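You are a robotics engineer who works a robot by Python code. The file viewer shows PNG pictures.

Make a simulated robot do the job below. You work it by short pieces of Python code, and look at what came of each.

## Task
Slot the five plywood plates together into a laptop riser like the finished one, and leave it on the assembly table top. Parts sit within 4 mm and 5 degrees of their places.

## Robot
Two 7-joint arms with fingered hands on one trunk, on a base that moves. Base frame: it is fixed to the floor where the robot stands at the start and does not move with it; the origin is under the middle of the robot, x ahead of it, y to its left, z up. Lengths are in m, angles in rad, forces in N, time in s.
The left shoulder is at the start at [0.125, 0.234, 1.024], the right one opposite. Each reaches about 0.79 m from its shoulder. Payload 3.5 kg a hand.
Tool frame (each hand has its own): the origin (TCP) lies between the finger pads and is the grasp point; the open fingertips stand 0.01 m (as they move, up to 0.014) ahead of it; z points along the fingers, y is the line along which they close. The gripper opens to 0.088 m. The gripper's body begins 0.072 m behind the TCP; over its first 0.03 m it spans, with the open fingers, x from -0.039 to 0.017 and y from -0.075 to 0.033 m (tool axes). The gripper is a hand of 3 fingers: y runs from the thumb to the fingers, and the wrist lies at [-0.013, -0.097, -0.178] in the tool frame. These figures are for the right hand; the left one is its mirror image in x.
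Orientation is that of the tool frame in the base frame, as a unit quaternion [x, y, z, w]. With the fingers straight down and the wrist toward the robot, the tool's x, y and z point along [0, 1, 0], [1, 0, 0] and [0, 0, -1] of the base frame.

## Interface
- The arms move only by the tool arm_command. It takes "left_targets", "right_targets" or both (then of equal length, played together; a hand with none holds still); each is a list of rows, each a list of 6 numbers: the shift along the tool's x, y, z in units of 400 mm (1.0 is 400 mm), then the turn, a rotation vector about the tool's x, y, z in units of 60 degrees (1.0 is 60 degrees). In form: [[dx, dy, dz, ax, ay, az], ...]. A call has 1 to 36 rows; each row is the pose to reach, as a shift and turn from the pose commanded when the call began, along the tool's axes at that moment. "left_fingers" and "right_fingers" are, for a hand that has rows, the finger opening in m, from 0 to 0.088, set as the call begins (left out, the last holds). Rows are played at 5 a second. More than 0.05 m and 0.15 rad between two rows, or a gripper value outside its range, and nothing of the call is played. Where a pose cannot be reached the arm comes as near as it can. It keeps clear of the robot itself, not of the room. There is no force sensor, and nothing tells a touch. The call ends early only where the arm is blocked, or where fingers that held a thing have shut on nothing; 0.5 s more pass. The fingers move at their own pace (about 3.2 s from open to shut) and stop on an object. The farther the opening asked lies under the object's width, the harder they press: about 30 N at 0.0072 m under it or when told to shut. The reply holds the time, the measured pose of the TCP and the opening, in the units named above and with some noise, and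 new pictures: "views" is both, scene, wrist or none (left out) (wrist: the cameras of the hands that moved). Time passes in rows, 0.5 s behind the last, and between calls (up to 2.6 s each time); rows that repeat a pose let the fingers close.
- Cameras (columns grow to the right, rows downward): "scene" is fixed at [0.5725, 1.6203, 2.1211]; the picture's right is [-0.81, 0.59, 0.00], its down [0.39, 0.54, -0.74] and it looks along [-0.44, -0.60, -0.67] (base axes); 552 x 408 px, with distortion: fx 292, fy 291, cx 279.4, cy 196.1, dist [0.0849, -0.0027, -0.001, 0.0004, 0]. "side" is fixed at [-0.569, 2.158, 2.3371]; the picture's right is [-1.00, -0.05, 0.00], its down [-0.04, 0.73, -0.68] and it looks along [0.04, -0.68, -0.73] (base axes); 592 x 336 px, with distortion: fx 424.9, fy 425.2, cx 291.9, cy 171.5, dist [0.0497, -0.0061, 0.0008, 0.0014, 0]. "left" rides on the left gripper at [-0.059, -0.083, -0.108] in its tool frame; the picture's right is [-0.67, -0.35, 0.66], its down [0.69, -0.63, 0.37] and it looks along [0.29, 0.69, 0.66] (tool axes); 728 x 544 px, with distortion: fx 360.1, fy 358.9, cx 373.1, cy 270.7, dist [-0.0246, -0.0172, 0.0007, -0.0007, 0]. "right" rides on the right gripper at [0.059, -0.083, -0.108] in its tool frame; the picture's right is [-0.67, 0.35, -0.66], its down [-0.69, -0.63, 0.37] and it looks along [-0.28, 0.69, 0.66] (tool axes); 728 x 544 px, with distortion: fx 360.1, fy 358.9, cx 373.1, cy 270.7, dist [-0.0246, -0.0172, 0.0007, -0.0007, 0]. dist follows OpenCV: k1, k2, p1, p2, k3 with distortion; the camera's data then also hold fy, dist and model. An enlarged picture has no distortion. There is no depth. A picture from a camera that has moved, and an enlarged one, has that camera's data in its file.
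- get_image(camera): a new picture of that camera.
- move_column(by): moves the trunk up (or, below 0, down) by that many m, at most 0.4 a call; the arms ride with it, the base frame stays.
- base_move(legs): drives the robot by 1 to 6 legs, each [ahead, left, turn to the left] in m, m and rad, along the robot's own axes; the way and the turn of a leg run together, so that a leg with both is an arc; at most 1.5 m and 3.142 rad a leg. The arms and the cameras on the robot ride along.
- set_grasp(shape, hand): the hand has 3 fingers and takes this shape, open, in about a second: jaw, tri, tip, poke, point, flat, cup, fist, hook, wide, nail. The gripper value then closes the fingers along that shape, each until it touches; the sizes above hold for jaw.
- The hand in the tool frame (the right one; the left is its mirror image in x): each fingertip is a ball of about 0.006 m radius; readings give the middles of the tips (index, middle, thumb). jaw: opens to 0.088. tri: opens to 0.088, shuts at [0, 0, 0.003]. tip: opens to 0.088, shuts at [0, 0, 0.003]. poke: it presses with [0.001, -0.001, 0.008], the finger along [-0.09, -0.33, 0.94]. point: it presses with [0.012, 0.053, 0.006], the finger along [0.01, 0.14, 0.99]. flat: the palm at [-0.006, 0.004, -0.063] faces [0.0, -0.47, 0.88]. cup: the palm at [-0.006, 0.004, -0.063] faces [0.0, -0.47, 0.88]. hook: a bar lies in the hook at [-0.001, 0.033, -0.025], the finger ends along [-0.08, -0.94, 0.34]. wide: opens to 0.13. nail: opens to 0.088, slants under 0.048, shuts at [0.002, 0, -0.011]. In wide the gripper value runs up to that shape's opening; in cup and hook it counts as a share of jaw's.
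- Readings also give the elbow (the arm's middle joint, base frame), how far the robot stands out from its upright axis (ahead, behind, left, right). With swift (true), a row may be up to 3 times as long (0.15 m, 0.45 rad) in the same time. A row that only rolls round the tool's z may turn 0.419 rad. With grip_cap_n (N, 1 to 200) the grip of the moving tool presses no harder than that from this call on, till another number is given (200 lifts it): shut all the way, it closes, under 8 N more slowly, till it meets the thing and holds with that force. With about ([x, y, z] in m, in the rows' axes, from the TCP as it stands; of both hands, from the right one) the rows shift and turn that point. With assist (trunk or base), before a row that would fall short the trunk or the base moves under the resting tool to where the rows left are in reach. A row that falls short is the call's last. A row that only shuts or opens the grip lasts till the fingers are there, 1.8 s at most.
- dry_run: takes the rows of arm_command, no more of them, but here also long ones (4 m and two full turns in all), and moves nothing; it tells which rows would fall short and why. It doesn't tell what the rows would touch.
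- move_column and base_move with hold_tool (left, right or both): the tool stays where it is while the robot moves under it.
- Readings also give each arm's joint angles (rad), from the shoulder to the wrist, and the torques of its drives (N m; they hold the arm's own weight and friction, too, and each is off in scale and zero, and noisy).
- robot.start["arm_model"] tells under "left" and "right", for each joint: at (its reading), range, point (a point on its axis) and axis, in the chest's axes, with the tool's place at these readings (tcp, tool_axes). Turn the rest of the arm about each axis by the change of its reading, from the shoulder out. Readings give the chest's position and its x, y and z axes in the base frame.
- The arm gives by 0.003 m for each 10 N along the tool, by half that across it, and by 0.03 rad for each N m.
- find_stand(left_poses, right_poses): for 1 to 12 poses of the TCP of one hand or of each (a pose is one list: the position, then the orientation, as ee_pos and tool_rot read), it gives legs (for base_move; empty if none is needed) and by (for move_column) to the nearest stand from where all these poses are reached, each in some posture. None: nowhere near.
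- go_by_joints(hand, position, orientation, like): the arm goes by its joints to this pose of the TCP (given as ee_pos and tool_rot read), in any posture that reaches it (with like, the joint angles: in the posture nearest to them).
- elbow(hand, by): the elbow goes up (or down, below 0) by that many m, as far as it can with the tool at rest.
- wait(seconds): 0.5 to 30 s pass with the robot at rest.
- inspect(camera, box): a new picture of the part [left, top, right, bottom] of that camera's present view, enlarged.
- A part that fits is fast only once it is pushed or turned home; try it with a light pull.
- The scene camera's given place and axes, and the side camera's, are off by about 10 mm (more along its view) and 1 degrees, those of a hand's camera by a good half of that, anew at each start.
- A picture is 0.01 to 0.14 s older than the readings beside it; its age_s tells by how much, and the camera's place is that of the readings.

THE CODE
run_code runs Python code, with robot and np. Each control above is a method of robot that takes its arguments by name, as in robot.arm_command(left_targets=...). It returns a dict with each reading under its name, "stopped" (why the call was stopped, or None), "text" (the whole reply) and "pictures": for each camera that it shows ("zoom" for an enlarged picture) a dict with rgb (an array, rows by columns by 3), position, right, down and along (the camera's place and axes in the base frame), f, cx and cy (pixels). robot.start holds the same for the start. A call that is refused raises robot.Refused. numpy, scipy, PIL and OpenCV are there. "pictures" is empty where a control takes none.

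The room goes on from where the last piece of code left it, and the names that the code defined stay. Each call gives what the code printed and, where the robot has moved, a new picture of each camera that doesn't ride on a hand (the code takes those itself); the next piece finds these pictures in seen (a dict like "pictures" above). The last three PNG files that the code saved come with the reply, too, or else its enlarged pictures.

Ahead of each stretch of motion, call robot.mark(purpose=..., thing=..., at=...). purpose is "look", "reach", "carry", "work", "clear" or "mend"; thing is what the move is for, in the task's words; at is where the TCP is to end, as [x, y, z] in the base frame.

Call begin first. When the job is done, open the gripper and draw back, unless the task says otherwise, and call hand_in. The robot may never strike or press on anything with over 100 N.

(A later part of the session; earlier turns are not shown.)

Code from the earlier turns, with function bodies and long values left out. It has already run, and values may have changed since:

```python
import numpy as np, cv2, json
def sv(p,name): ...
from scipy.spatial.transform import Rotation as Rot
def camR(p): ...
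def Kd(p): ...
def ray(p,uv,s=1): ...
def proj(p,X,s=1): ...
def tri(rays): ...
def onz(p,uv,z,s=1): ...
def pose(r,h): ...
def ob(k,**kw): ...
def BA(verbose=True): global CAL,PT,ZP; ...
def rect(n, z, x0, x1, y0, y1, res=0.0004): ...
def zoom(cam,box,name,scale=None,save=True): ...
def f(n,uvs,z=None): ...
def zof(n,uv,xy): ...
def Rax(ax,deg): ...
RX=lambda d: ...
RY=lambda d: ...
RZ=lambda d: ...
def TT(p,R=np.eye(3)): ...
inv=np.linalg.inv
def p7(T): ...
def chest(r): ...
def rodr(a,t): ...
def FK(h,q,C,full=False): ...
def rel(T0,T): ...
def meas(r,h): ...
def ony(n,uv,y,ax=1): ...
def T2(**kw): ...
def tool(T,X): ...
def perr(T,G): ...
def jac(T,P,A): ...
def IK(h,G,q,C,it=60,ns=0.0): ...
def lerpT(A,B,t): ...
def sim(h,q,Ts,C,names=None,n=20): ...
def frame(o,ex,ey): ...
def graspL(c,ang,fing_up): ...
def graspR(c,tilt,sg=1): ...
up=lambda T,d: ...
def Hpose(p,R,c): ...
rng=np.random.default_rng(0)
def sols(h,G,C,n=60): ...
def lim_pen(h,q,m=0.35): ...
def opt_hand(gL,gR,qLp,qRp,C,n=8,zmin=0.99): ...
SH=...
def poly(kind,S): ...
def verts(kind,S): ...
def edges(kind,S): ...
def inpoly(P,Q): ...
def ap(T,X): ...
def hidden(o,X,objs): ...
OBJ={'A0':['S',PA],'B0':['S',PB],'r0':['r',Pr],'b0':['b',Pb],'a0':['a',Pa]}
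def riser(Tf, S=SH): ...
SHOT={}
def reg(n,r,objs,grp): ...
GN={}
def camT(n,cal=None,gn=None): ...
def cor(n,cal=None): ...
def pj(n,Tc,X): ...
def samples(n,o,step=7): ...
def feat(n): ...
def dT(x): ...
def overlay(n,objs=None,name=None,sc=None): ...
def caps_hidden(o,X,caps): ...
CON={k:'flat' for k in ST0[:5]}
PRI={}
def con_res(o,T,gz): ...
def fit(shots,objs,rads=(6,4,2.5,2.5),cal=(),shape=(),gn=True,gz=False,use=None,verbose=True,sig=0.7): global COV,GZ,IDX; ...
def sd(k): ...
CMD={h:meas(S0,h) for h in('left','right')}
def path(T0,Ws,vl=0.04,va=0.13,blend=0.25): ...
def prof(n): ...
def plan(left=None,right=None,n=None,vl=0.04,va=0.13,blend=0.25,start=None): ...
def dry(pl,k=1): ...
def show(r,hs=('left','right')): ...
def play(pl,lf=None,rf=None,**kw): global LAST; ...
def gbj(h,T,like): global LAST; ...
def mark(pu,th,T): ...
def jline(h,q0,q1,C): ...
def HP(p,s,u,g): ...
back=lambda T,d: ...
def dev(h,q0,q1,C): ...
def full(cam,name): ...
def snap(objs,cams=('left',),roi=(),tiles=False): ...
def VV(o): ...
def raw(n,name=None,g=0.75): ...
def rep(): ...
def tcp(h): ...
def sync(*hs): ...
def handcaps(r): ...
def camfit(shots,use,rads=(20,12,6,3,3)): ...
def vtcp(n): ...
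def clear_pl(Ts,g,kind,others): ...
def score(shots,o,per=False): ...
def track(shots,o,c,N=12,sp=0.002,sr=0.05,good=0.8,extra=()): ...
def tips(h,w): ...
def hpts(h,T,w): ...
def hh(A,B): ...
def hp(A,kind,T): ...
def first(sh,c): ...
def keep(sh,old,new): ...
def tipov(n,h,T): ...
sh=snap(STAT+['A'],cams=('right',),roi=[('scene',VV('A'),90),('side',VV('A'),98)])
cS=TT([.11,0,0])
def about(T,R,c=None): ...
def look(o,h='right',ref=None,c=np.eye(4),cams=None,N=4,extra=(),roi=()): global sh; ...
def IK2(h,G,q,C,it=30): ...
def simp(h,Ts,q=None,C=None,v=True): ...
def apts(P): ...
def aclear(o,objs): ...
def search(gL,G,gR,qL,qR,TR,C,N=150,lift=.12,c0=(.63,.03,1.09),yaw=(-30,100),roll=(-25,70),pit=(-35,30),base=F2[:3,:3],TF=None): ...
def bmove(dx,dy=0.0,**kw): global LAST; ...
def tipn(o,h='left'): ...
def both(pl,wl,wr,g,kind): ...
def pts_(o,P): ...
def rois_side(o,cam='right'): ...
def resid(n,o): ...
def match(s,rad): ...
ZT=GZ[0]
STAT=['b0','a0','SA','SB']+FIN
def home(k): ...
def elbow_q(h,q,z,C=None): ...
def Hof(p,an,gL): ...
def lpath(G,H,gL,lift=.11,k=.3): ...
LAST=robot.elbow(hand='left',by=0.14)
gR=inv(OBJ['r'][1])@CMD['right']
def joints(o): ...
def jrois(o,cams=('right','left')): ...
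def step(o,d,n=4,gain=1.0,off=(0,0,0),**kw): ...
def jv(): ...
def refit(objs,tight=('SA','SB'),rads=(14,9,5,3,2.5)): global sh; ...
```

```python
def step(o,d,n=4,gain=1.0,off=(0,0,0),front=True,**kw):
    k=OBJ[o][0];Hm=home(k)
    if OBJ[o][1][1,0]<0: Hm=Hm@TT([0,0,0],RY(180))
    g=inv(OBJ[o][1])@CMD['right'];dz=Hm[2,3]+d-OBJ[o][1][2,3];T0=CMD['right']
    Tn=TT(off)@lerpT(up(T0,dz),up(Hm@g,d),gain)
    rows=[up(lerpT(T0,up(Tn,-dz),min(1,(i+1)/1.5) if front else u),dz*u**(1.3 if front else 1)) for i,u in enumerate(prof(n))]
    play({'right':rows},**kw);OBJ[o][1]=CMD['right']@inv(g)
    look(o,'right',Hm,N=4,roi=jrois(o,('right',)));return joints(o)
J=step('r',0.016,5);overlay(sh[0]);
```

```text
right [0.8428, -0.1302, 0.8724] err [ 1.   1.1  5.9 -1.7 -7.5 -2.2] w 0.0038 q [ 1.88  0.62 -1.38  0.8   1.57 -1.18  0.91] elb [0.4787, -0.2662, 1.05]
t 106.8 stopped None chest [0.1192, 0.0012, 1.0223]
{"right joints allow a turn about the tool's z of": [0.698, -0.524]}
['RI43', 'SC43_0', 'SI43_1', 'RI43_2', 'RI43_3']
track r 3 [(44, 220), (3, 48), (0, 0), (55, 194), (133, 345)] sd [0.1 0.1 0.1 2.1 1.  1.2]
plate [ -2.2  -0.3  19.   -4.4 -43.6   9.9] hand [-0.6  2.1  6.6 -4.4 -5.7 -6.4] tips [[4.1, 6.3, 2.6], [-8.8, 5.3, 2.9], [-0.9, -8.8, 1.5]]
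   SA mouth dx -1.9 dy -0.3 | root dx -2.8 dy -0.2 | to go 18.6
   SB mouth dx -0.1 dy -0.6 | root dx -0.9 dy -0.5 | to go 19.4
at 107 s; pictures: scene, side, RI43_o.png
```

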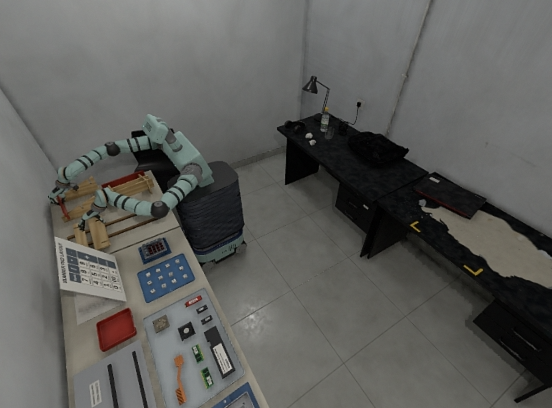

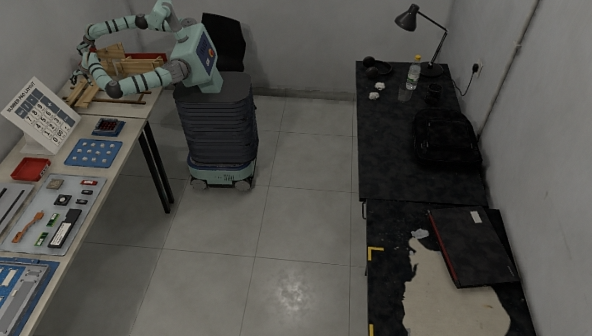

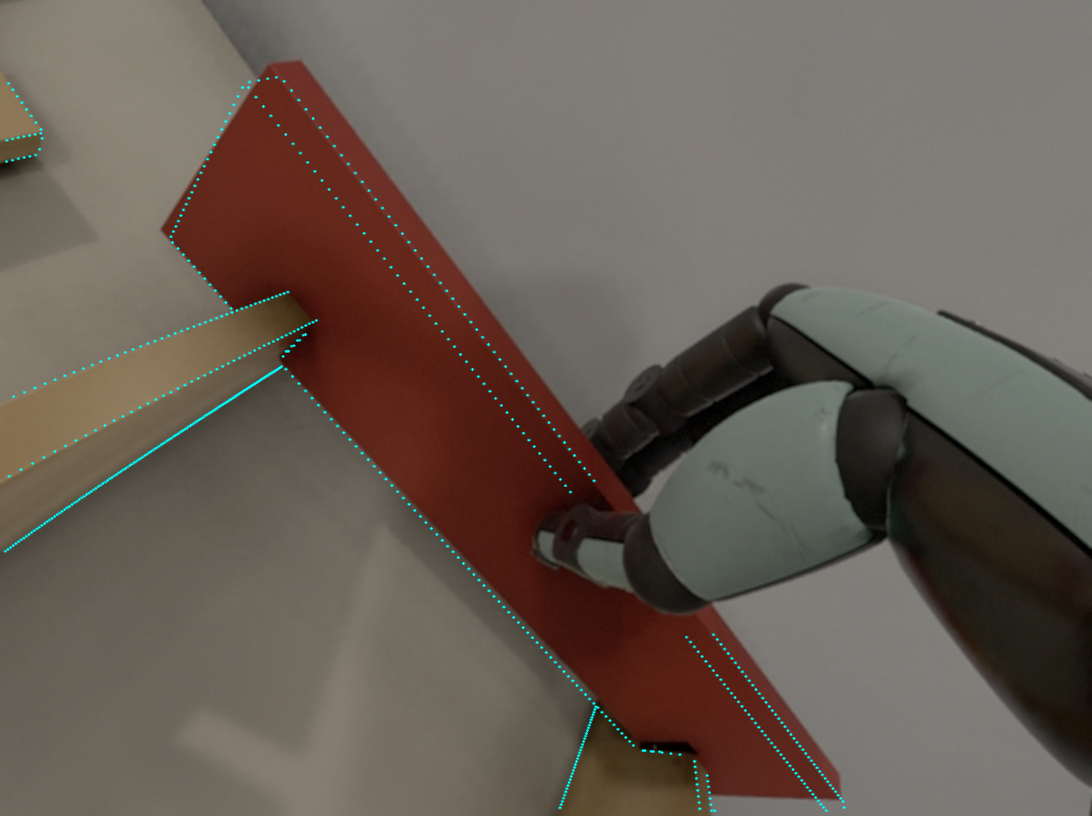

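```python
def retrack(o,Hm,ds,tilts=(-10,-5,0,5,10)):
    best=(-1,None)
    for d in ds:
        for tl in tilts:
            OBJ[o][1]=about(up(Hm,d),RY(tl));fit(sh,[o],rads=(24,14,14,8,5,3),gn=False,use=[o],verbose=False);s=score(sh,o)
            if s>best[0]: best=(s,OBJ[o][1].copy())
    OBJ[o][1]=best[1];fit(sh,[o],rads=(5,3,2.5),verbose=False);print(score(sh,o,True),(perr(Hm,OBJ[o][1])*1000).round(1))
retrack('r',home('r'),[.023]);joints('r');tipn('r','right');jv();print(LAST['right_joint torques'])
```

```text
[(208, 238), (21, 50), (0, 0), (184, 195), (307, 381)] [ 0.3 -0.7 21.4 25.4 50.6 44.3]
   SA mouth dx -5.3 dy 0.1 | root dx -4.3 dy -0.4 | to go 23.9
   SB mouth dx 2.9 dy -0.0 | root dx 4.0 dy -0.5 | to go 18.9
tips on plate [[19.4, 11.4, 5.9], [6.5, 12.6, 5.5], [13.8, 11.8, -9.0]] 0.0038
[11.45, 2.51, 2.37, -0.28, 0.28, -0.3, -0.01]
at 107 s; pictures: RI43_2_o.png, RI43_3_o.png
```

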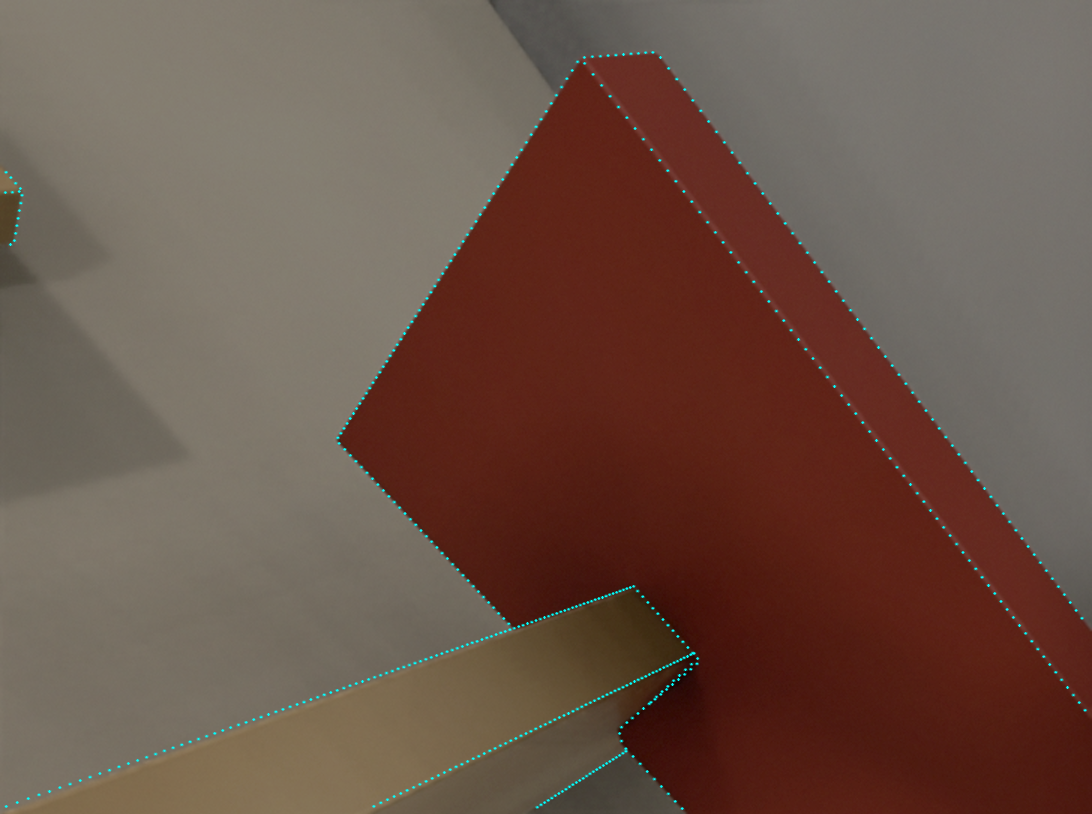

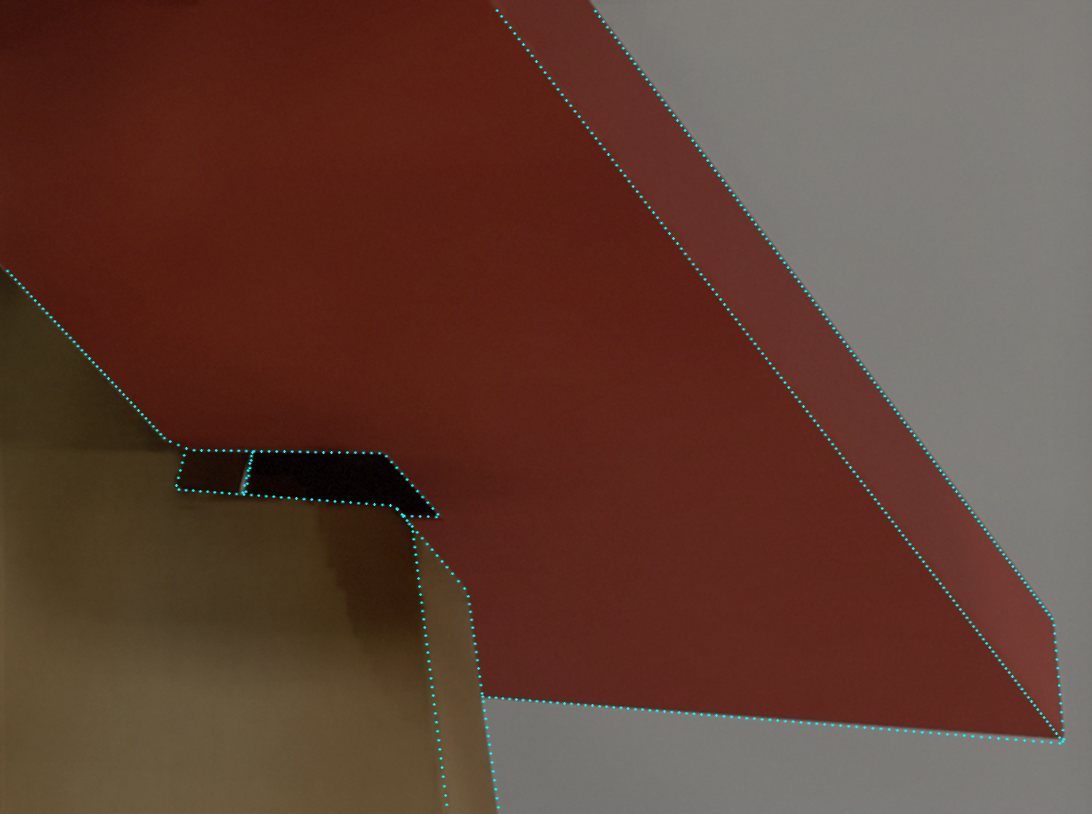

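```python
Tn=TT([0.0015,0,0.0085])@CMD['right']
mark('mend','red plate',Tn)
play(plan(right=[Tn],n=3))
OBJ['r'][1]=up(home('r'),.025)
look('r','right',home('r'),N=6,roi=jrois('r',('right',)));joints('r');print(LAST['right_joint torques']);overlay(sh[0]);
```

```text
right [0.8444, -0.1322, 0.8764] err [ 1.1 -0.9  1.4  0.9 -4.4  0.6] w 0.0038 q [ 1.89  0.62 -1.38  0.79  1.57 -1.19  0.9 ] elb [0.479, -0.2676, 1.0514]
t 107.9 stopped None chest [0.1214, 0.0004, 1.0213]
{"right joints allow a turn about the tool's z of": [0.698, -0.524]}
['RI44', 'SC44_0', 'SI44_1', 'RI44_2', 'RI44_3']
track r 5 [(72, 228), (12, 46), (0, 0), (84, 191), (39, 361)] sd [0.1 0.1 0.1 2.  0.8 0.9]
plate [-2.4 -2.  25.3 36.2 39.4 34.6] hand [-1.   0.7  2.9 -1.5 -5.  -3.1] tips [[4.1, 6.3, 2.6], [-8.0, 6.8, 2.9], [-0.9, -8.8, 1.5]]
   SA mouth dx -6.8 dy -1.0 | root dx -5.9 dy -1.7 | to go 28.8
   SB mouth dx -0.3 dy -1.0 | root dx 0.5 dy -1.8 | to go 21.8
[20.8, 4.54, 6.15, -1.25, -0.28, 0.23, -0.01]
at 108 s; pictures: scene, side, RI44_o.png
```

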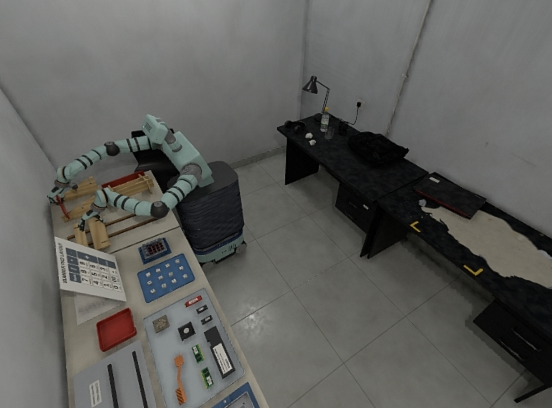

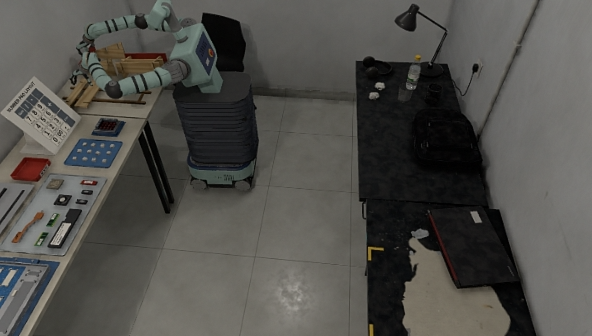

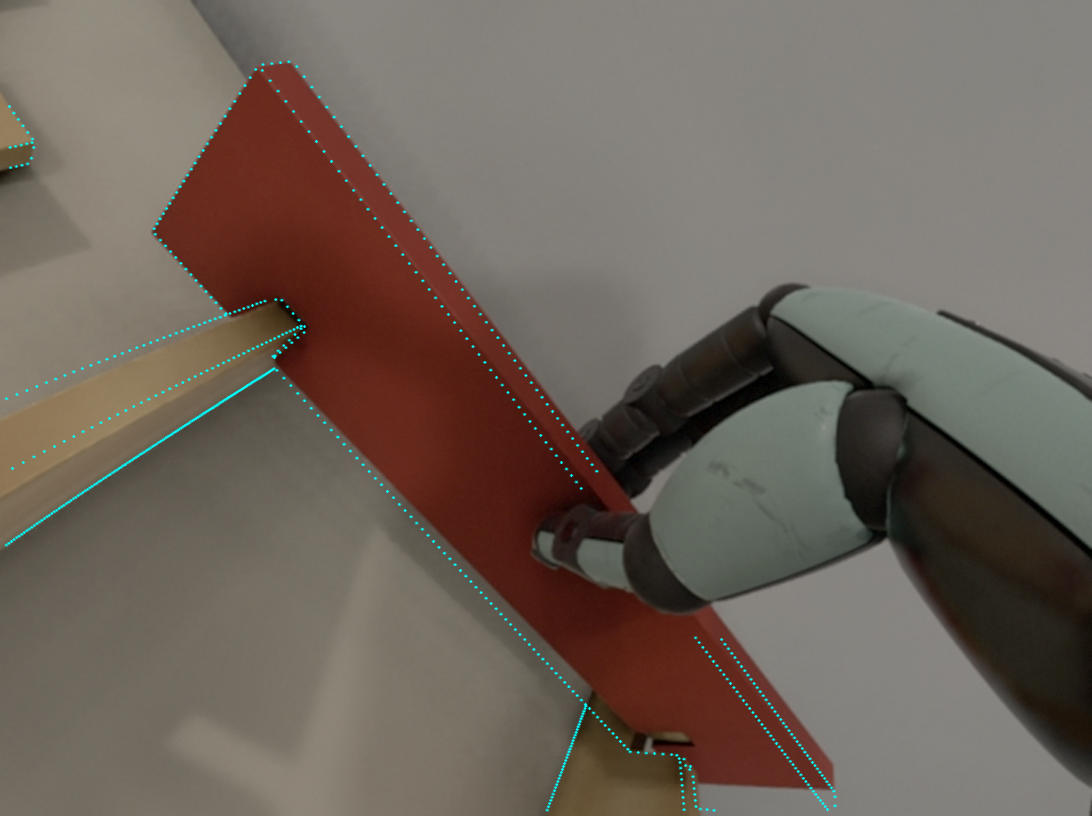

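```python
_cr=con_res
def con_res(o,T,gz):
    if CON.get(o)=='lean': return np.r_[(T[2,3]-gz[0]-0.0045*abs(T[2,2]))/2e-4,T[2,0]/1.5e-3,_cr(o,T,gz)]
    return _cr(o,T,gz)
def multi(o,T0,cands,use_gn=False):
    best=(-1,None)
    for D in cands:
        OBJ[o][1]=D(T0);fit(sh,[o],rads=(24,14,14,8,5,3),gn=False,use=[o],verbose=False);s=score(sh,o)
        if s>best[0]: best=(s,OBJ[o][1].copy())
        if s>.8: break
    OBJ[o][1]=best[1];return best[0]
def full_look(o,d,others=(),new=True):
    global sh
    k=OBJ[o][0];Hm=home(k)
    if OBJ[o][1][1,0]<0: Hm=Hm@TT([0,0,0],RY(180))
    OBJ[o][1]=up(Hm,d);X=np.r_[VV('SA'),VV('SB'),VV(o)]
    if new: sh=snap(STAT+[o],cams=('right','left'),roi=[('scene',X,80),('side',X,80)]+jrois(o,('right',)))
    mov=['SA','SB']+list(others);st=[b for b in STAT if b not in mov];old={b:OBJ[b][1].copy() for b in mov}
    fit(sh,[],rads=(12,7,4,2.5),use=st,verbose=False)
    multi(o,up(Hm,d),[lambda T,a=a,b=b:about(T,RZ(a)@RY(b)) for a in(0,3,-3) for b in(0,5,-5)])
    for S_ in('SA','SB'):
        CON[S_]='lean';PRI[S_]=(REF[S_],0.003,0.03)
        multi(S_,REF[S_],[lambda T,a=a:about(T,RX(a)) for a in(0,1.7,-1.7)])
    for b in others: PRI[b]=(old[b],0.003,0.03)
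    fit(sh,[o]+mov,rads=(12,8,5,3,2.5),verbose=False)
    for S_ in('SA','SB'): print(S_,'vs ref',(perr(REF[S_]@cS,OBJ[S_][1]@cS)*1000).round(1),round(score(sh,S_),2))
    for b in mov: del PRI[b]
    print(o,(perr(Hm,OBJ[o][1])*1000).round(1),round(score(sh,o),2),'hand',(perr(CMD['right'],vtcp(first(sh,'right')))*1000).round(1));return joints(o)
REF={b:OBJ[b][1].copy() for b in('SA','SB')}
full_look('r',.025);overlay(first(sh,'right'));overlay(first(sh,'scene'));overlay(sh[-1]);
```

```text
['LE45', 'RI45', 'SC45_0', 'SI45_1', 'RI45_2', 'RI45_3']
SA vs ref [-0.1  0.1 -0.1 28.3 -0.4  5.8] 0.83
SB vs ref [ 1.1  0.4  0.1 35.3 -0.4 10.8] 0.76
r [ 2.5 -1.2 24.  35.1 41.7 70.5] 0.74 hand [-0.5  1.2  2.  -1.  -5.5 -2.6]
   SA mouth dx -5.3 dy 0.1 | root dx -4.4 dy 0.0 | to go 27.6
   SB mouth dx 6.8 dy -0.5 | root dx 7.7 dy -0.4 | to go 20.5
at 108 s; pictures: RI45_o.png, SC45_0_o.png, RI45_3_o.png
```

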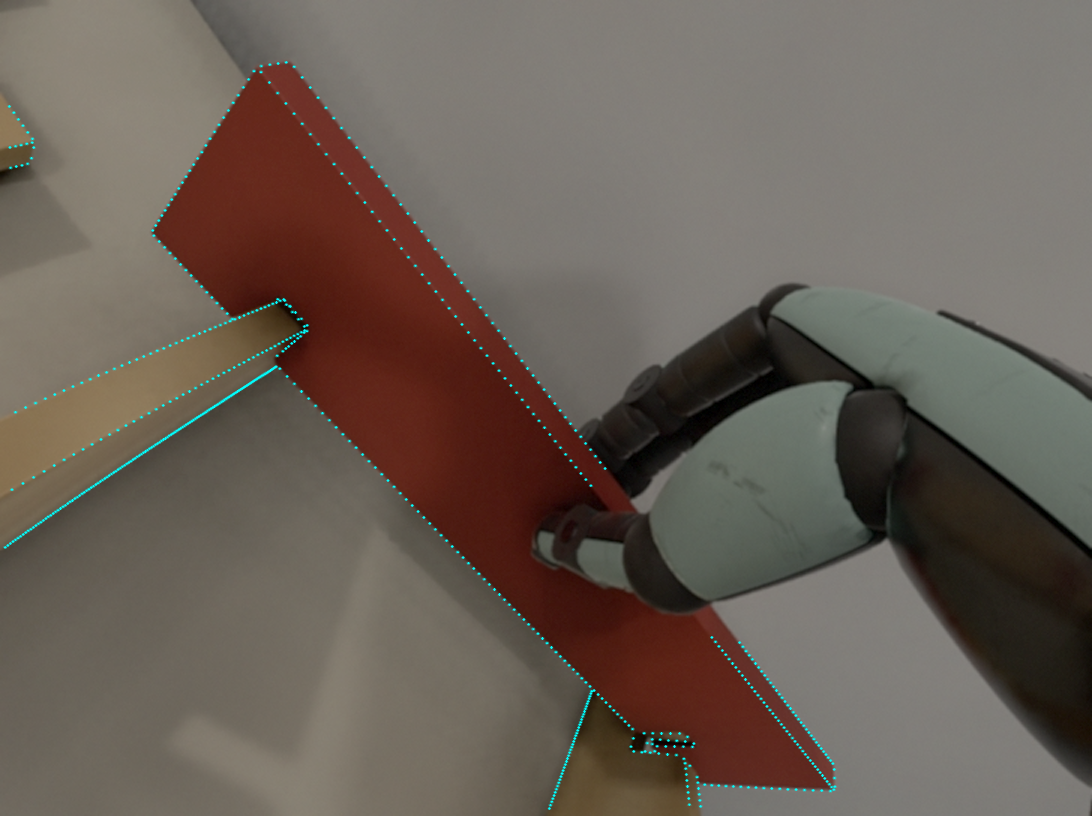

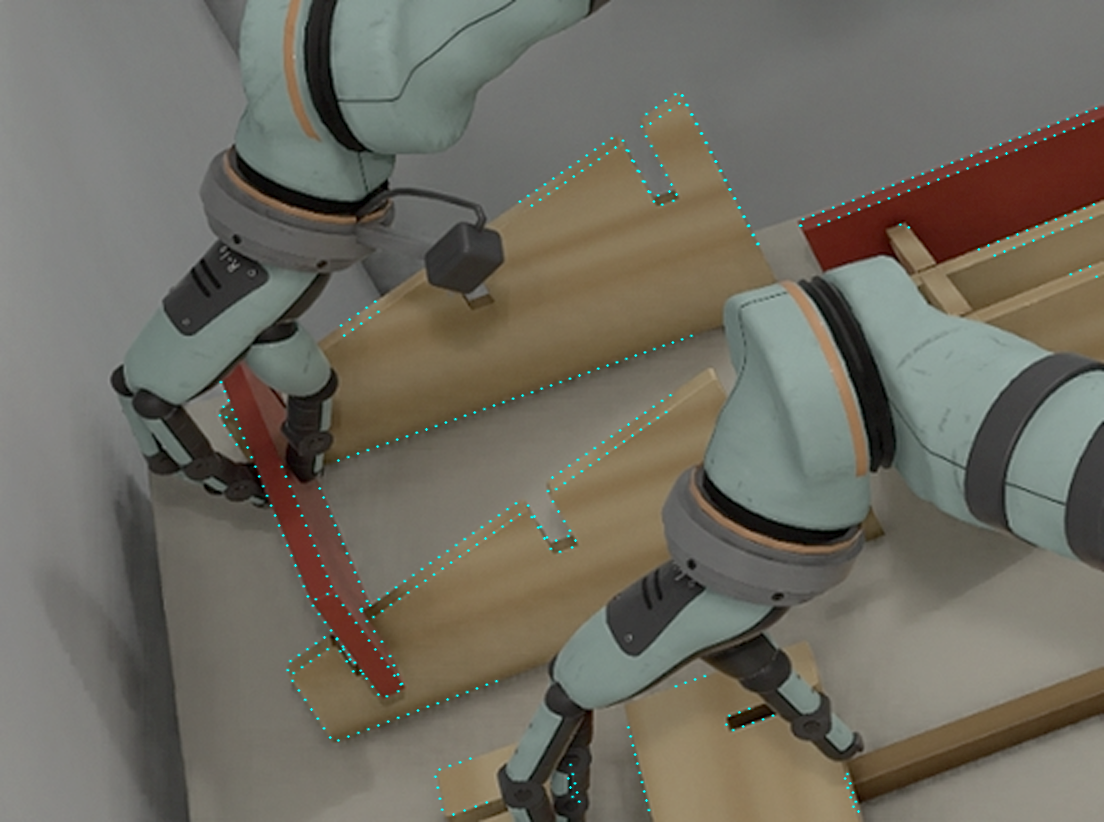

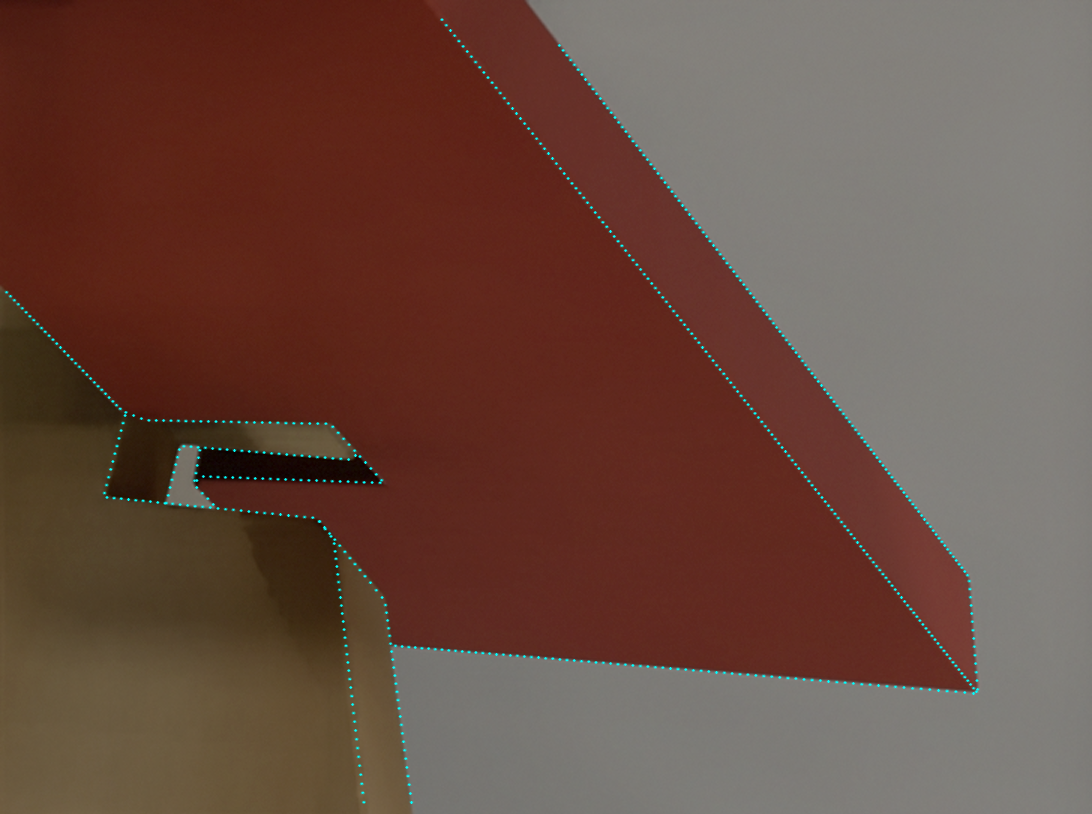

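```python
def upright(T): return frame([*T[:2,3],ZT],[*T[:2,0],0],[0,0,1])
def home(k):
    i={'r':'1','a':'2','b':'3'}[k];c=[SH['s'+i],SH['b'+i]-SH['d'+k]+SH['H'+k]/2,0];a=ap(upright(OBJ['SA'][1]),c);b=ap(upright(OBJ['SB'][1]),c)
    return frame((a+b)/2,a-b,[0,0,1])
def step(o,d,n=4,gain=1.0,off=(0,0,0),front=False,others=(),yaw=0,**kw):
    k=OBJ[o][0];Hm=home(k)
    if OBJ[o][1][1,0]<0: Hm=Hm@TT([0,0,0],RY(180))
    g=inv(OBJ[o][1])@CMD['right'];dz=Hm[2,3]+d-OBJ[o][1][2,3];T0=CMD['right']
    Tn=lerpT(up(T0,dz),TT(off)@up(about(Hm,RZ(np.degrees(yaw)))@g,d),gain)
    rows=[up(lerpT(T0,up(Tn,-dz),min(1,(i+1)/1.5) if front else u),dz*u**(1.3 if front else 1)) for i,u in enumerate(prof(n))]
    play({'right':rows},**kw);print(LAST['right_joint torques'],(np.array(LAST['right_fingertips'])*1000).round(1).tolist())
    J=full_look(o,d,others);overlay(first(sh,'right'));return J
J=step('r',.025,5,off=(.0015,0,0))
```

```text
right [0.8446, -0.1287, 0.8767] err [ 1.5  0.   1.2  6.1  0.3 -0.1] w 0.0038 q [ 1.9   0.62 -1.42  0.84  1.5  -1.2   1.04] elb [0.4779, -0.2673, 1.0547]
t 109.0 stopped None chest [0.1214, 0.0006, 1.0214]
{"right joints allow a turn about the tool's z of": [0.698, -0.698]}
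[21.29, 4.84, 5.92, -1.55, -0.37, 0.09, 0.07] [[4.1, 6.3, 2.6], [-8.0, 6.8, 2.9], [-0.5, -9.8, 2.2]]
['LE46', 'RI46', 'SC46_0', 'SI46_1', 'RI46_2', 'RI46_3']
SA vs ref [ 0.2  2.  -0.1 28.6 -1.8 -6.3] 0.45
SB vs ref [ 0.9  0.1 -0.2  0.7 -0.3  5.9] 0.74
r [  1.3  -0.7  24.1 -26.5   2.8   9.7] 0.83 hand [-0.7  0.8  0.6  5.5 -0.7 -0.5]
   SA mouth dx 0.1 dy -1.0 | root dx 0.2 dy 0.1 | to go 21.6
   SB mouth dx 2.3 dy -1.2 | root dx 2.4 dy -0.7 | to go 26.8
at 109 s; pictures: scene, side, RI46_o.png
```

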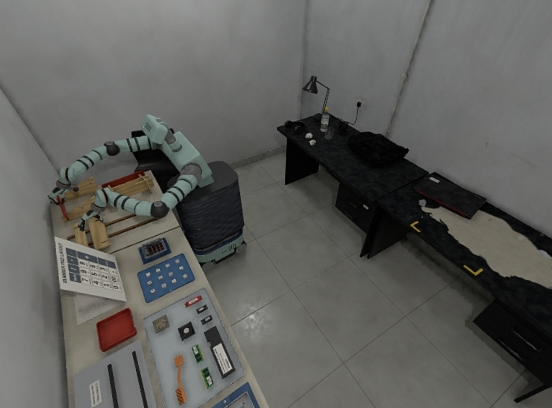

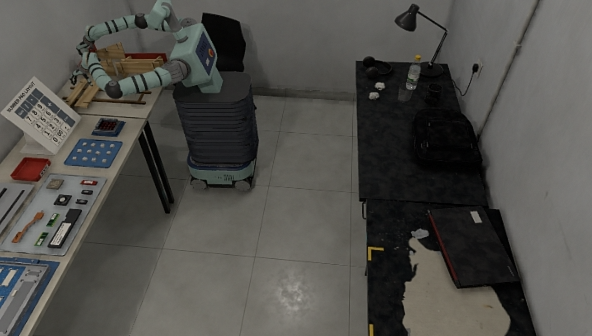

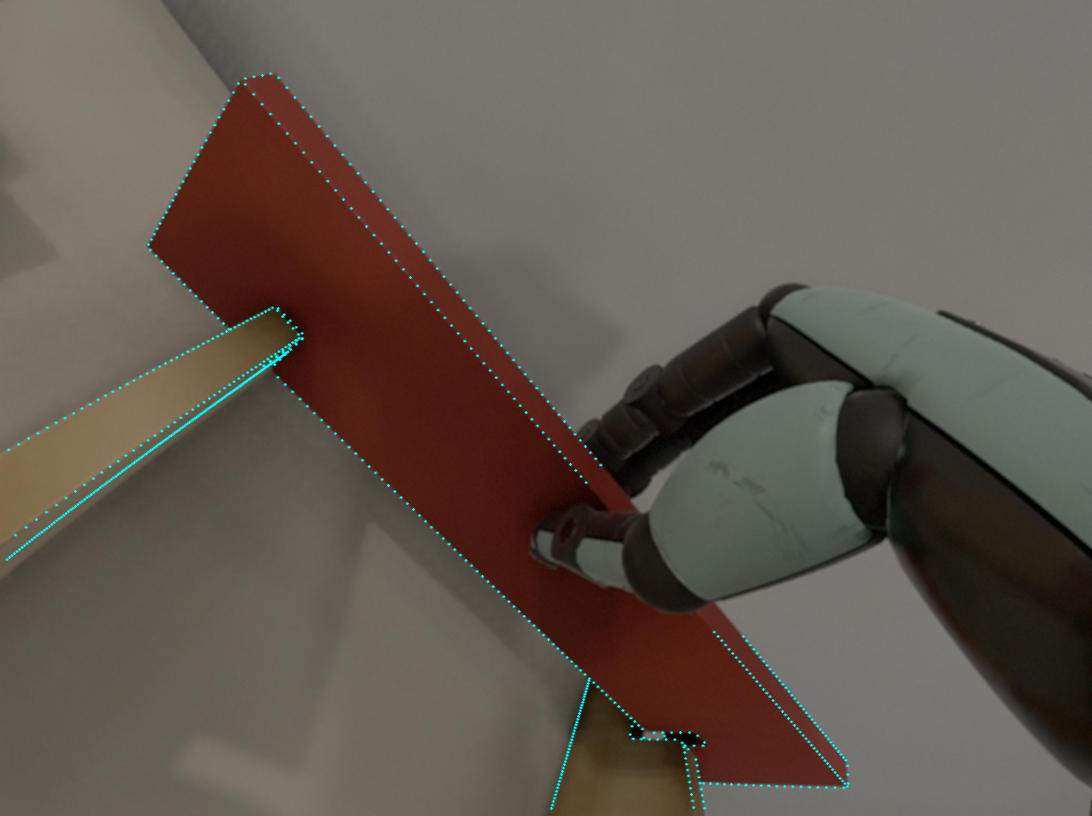

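```python
def multi(o,T0,cands):
    best=(-1,None,None);g0={k:v.copy() for k,v in GN.items()}
    for rads,gn in(((7,5,3),True),((24,14,14,8,5,3),False)):
        for D in cands:
            GN.update({k:v.copy() for k,v in g0.items()})
            OBJ[o][1]=D(T0);fit(sh,[o],rads=rads,gn=False,use=[o],verbose=False)
            if gn: fit(sh,[o],rads=(5,3),use=[o]+[b for b in STAT if b[0]=='f' or b[-1]=='0'],verbose=False)
            s=score(sh,o)
            if s>best[0]: best=(s,OBJ[o][1].copy(),{k:v.copy() for k,v in GN.items()})
            if s>.76: break
        if best[0]>.76: break
    OBJ[o][1]=best[1];GN.update(best[2]);return best[0]
J=full_look('r',.024,new=False);jv()
```

```text
SA vs ref [ 0.3 -0.1 -0.1 -7.6 -1.2  4.6] 0.85
SB vs ref [ 0.9  0.3 -0.2  2.2 -0.4  7.1] 0.75
r [  1.   -0.2  24.6 -25.2   2.   12.8] 0.85 hand [-0.9  1.5  1.   6.3 -0.9 -0.4]
   SA mouth dx -0.3 dy -0.3 | root dx -0.2 dy 0.1 | to go 22.2
   SB mouth dx 2.2 dy -0.9 | root dx 2.2 dy -0.3 | to go 27.1
at 109 s; pictures: RI46_2_o.png, RI46_3_o.png
```

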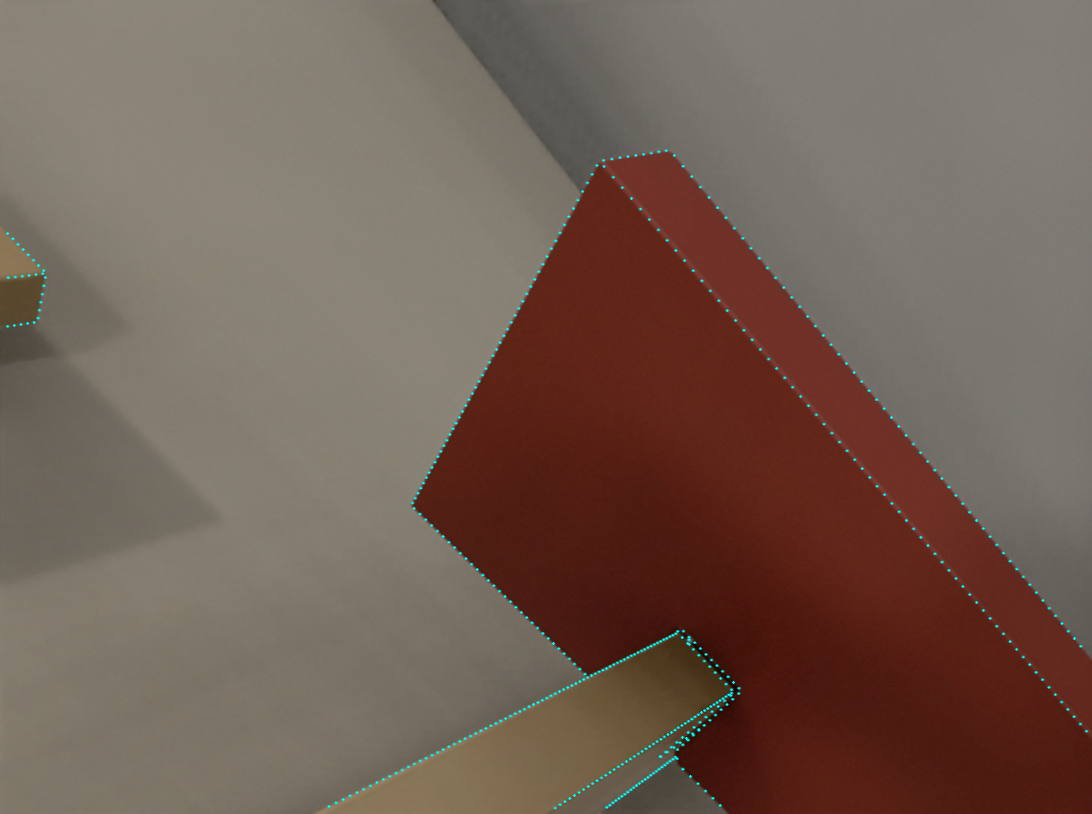

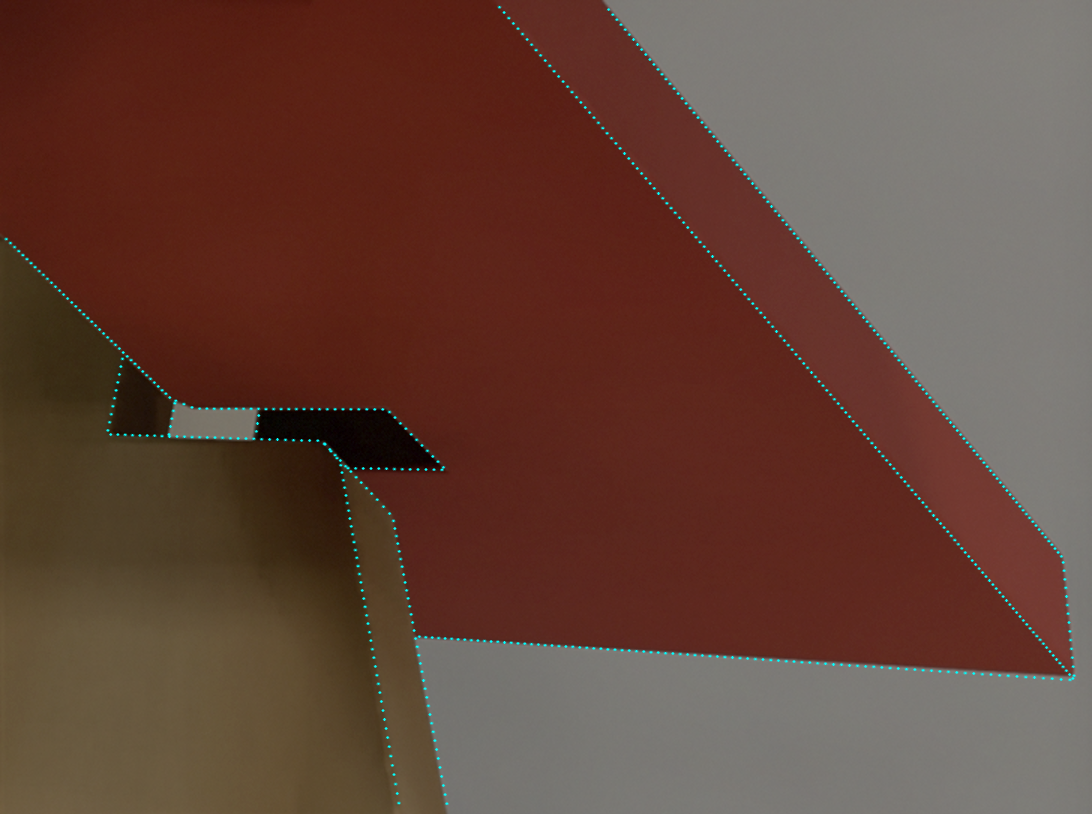

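```python
def nudge(o,dp,dr,n=3,d=None,others=(),**kw):
    c=OBJ[o][1][:3,3];Tn=TT(np.array(dp)/1000)@about(CMD['right'],Rot.from_rotvec(np.array(dr)/1000).as_matrix(),c)
    d=c[2]+dp[2]/1000-home(OBJ[o][0])[2,3] if d is None else d
    play(plan(right=[Tn],n=n),**kw);print(LAST['right_joint torques'],(np.array(LAST['right_fingertips'])*1000).round(1).tolist())
    J=full_look(o,d,others);overlay(first(sh,'right'));return J
REF={b:upright(OBJ[b][1]) for b in('SA','SB')}
mark('work','red plate',home('r')@gR)
J=nudge('r',(-0.6,0.2,-4.5),(10,0,-13),4)
```

```text
right [0.8431, -0.1276, 0.8736] err [ 0.4  1.1  2.4  2.4 -6.   0.7] w 0.0036 q [ 1.9   0.61 -1.42  0.84  1.49 -1.2   1.08] elb [0.4796, -0.2682, 1.054]
t 110.1 stopped None chest [0.1214, 0.0004, 1.0214]
{"right joints allow a turn about the tool's z of": [0.524, -0.698]}
[20.13, 4.62, 6.02, -1.24, -0.28, 0.16, 0.06] [[4.1, 6.3, 2.6], [-9.8, 5.5, 3.6], [-0.5, -9.8, 2.2]]
['LE47', 'RI47', 'SC47_0', 'SI47_1', 'RI47_2', 'RI47_3']
SA vs ref [  0.6   2.4  -0.2  43.2  -1.  -19.9] 0.46
SB vs ref [ 0.3 -0.4 -0.1 -0.3 -1.2 -5. ] 0.81
r [  3.   -0.1  19.  -16.6   7.2  -3.4] 0.52 hand [ 0.3  0.7  1.5  1.7 -4.1 -4.7]
   SA mouth dx 2.6 dy 0.3 | root dx 2.7 dy 1.5 | to go 17.5
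   SB mouth dx 2.2 dy -0.3 | root dx 2.4 dy 0.1 | to go 20.5
at 110 s; pictures: scene, side, RI47_o.png
```

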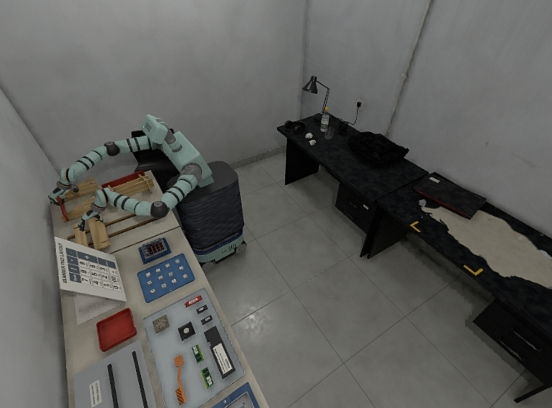

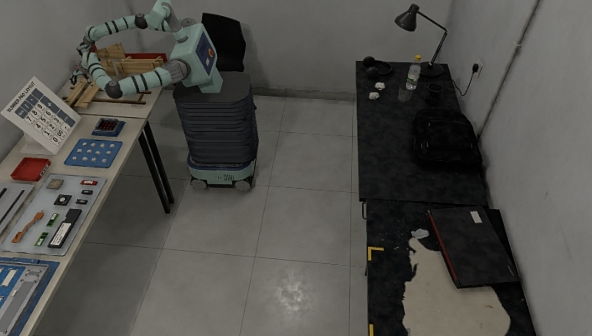

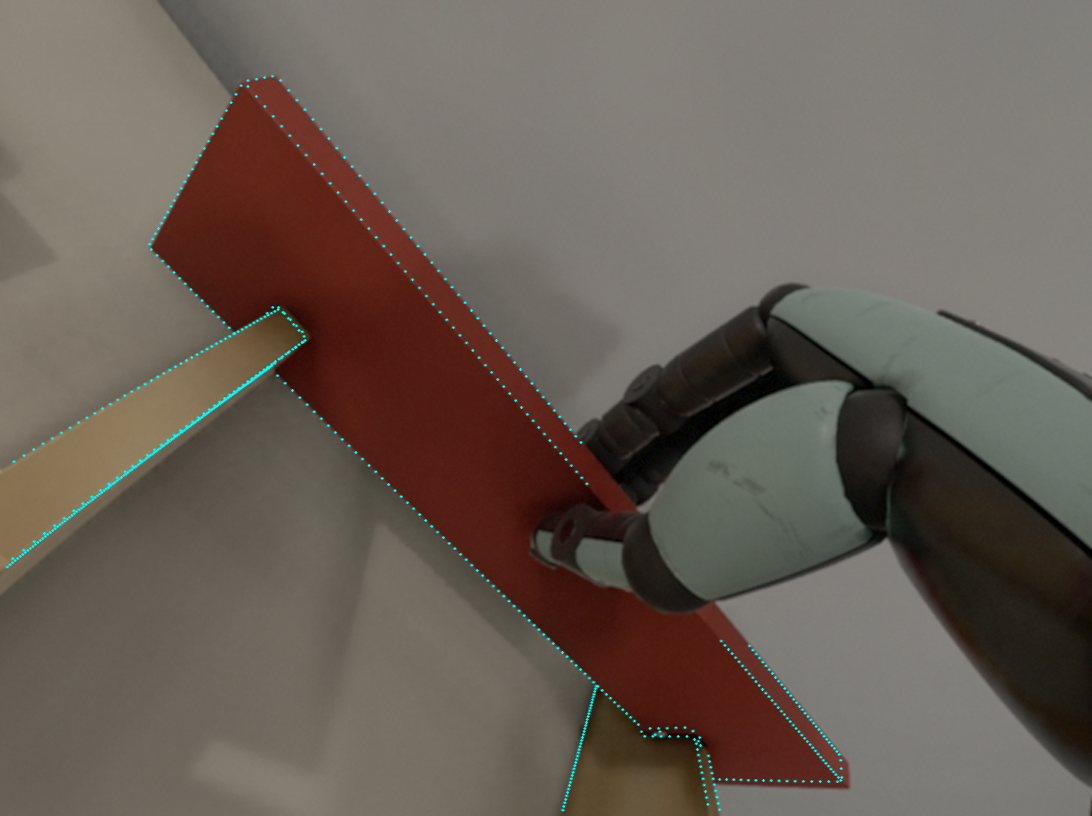

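```python
INCAM={}
def full_look(o,d,others=(),new=True,held=True):
    global sh
    k=OBJ[o][0]
    for S_ in('SA','SB'): OBJ[S_][1]=REF[S_].copy();CON[S_]='lean'
    Hm=home(k)
    if OBJ[o][1][1,0]<0: Hm=Hm@TT([0,0,0],RY(180))
    OBJ[o][1]=up(Hm,d);X=np.r_[VV('SA'),VV('SB'),VV(o)]
    if new: sh=snap(STAT+[o],cams=('right','left'),roi=[('scene',X,80),('side',X,80)]+jrois(o,('right',)))
    mov=['SA','SB']+list(others);old={b:OBJ[b][1].copy() for b in mov};R_=first(sh,'right');g=SHOT[R_]['grp'];res=[]
    for b in mov: PRI[b]=(old[b],0.0012,0.02)
    for trial in range(8):
        for b in mov: OBJ[b][1]=old[b].copy()
        GN[g]=np.r_[rng.normal(0,.001,3),0,0,0]*(trial>0)
        OBJ[o][1]=up(Hm,d)
        fit(sh,[],rads=(12,9,7,4,2.5),use=STAT,verbose=False)
        T0=camT(R_)@INCAM[o] if (held and o in INCAM and trial%2==0) else up(Hm,d)
        OBJ[o][1]=about(T0,Rot.from_rotvec(rng.normal(0,.03,3)*(trial>1)).as_matrix())
        fit(sh,[o],rads=(24,24,14,14,8,5,3),gn=False,use=[o],verbose=False)
        fit(sh,[o]+mov,rads=(8,6,4,3,2.5),verbose=False)
        sc=[score(sh,b) for b in [o]+mov];res.append((sum(sc)+sc[0],sc,{b:OBJ[b][1].copy() for b in [o]+mov},{kk:v.copy() for kk,v in GN.items()}))
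        if sc[0]>GOOD[0] and min(sc[1:3])>GOOD[1]: break
    _,sc,Ps,gn=max(res,key=lambda r:r[0]);GN.update(gn)
    for b in Ps: OBJ[b][1]=Ps[b]
    for S_ in('SA','SB'): print(S_,'vs ref',(perr(REF[S_]@cS,OBJ[S_][1]@cS)*1000).round(1))
    for b in mov: del PRI[b]
    INCAM[o]=inv(camT(R_))@OBJ[o][1]
    print(o,(perr(Hm,OBJ[o][1])*1000).round(1),'scores',np.round(sc,2),trial,'hand',(perr(CMD['right'],vtcp(R_))*1000).round(1));return joints(o)
GOOD=[.75,.7]
J=full_look('r',.021,new=False);jv()
```

```text
SA vs ref [ 1.2 -0.1 -0.1 -3.3 -1.1 -0.4]
SB vs ref [ 0.1  0.  -0.1 -1.4 -0.4 -0.5]
r [  0.8   0.6  21.1 -23.4 -10.   -6.1] scores [0.76 0.85 0.81] 3 hand [-0.3  2.1  1.8  1.1 -4.6 -4. ]
   SA mouth dx 0.5 dy 0.4 | root dx 0.3 dy 0.8 | to go 18.9
   SB mouth dx 0.4 dy -0.5 | root dx 0.2 dy -0.1 | to go 23.4
at 110 s; pictures: RI47_2_o.png, RI47_3_o.png
```

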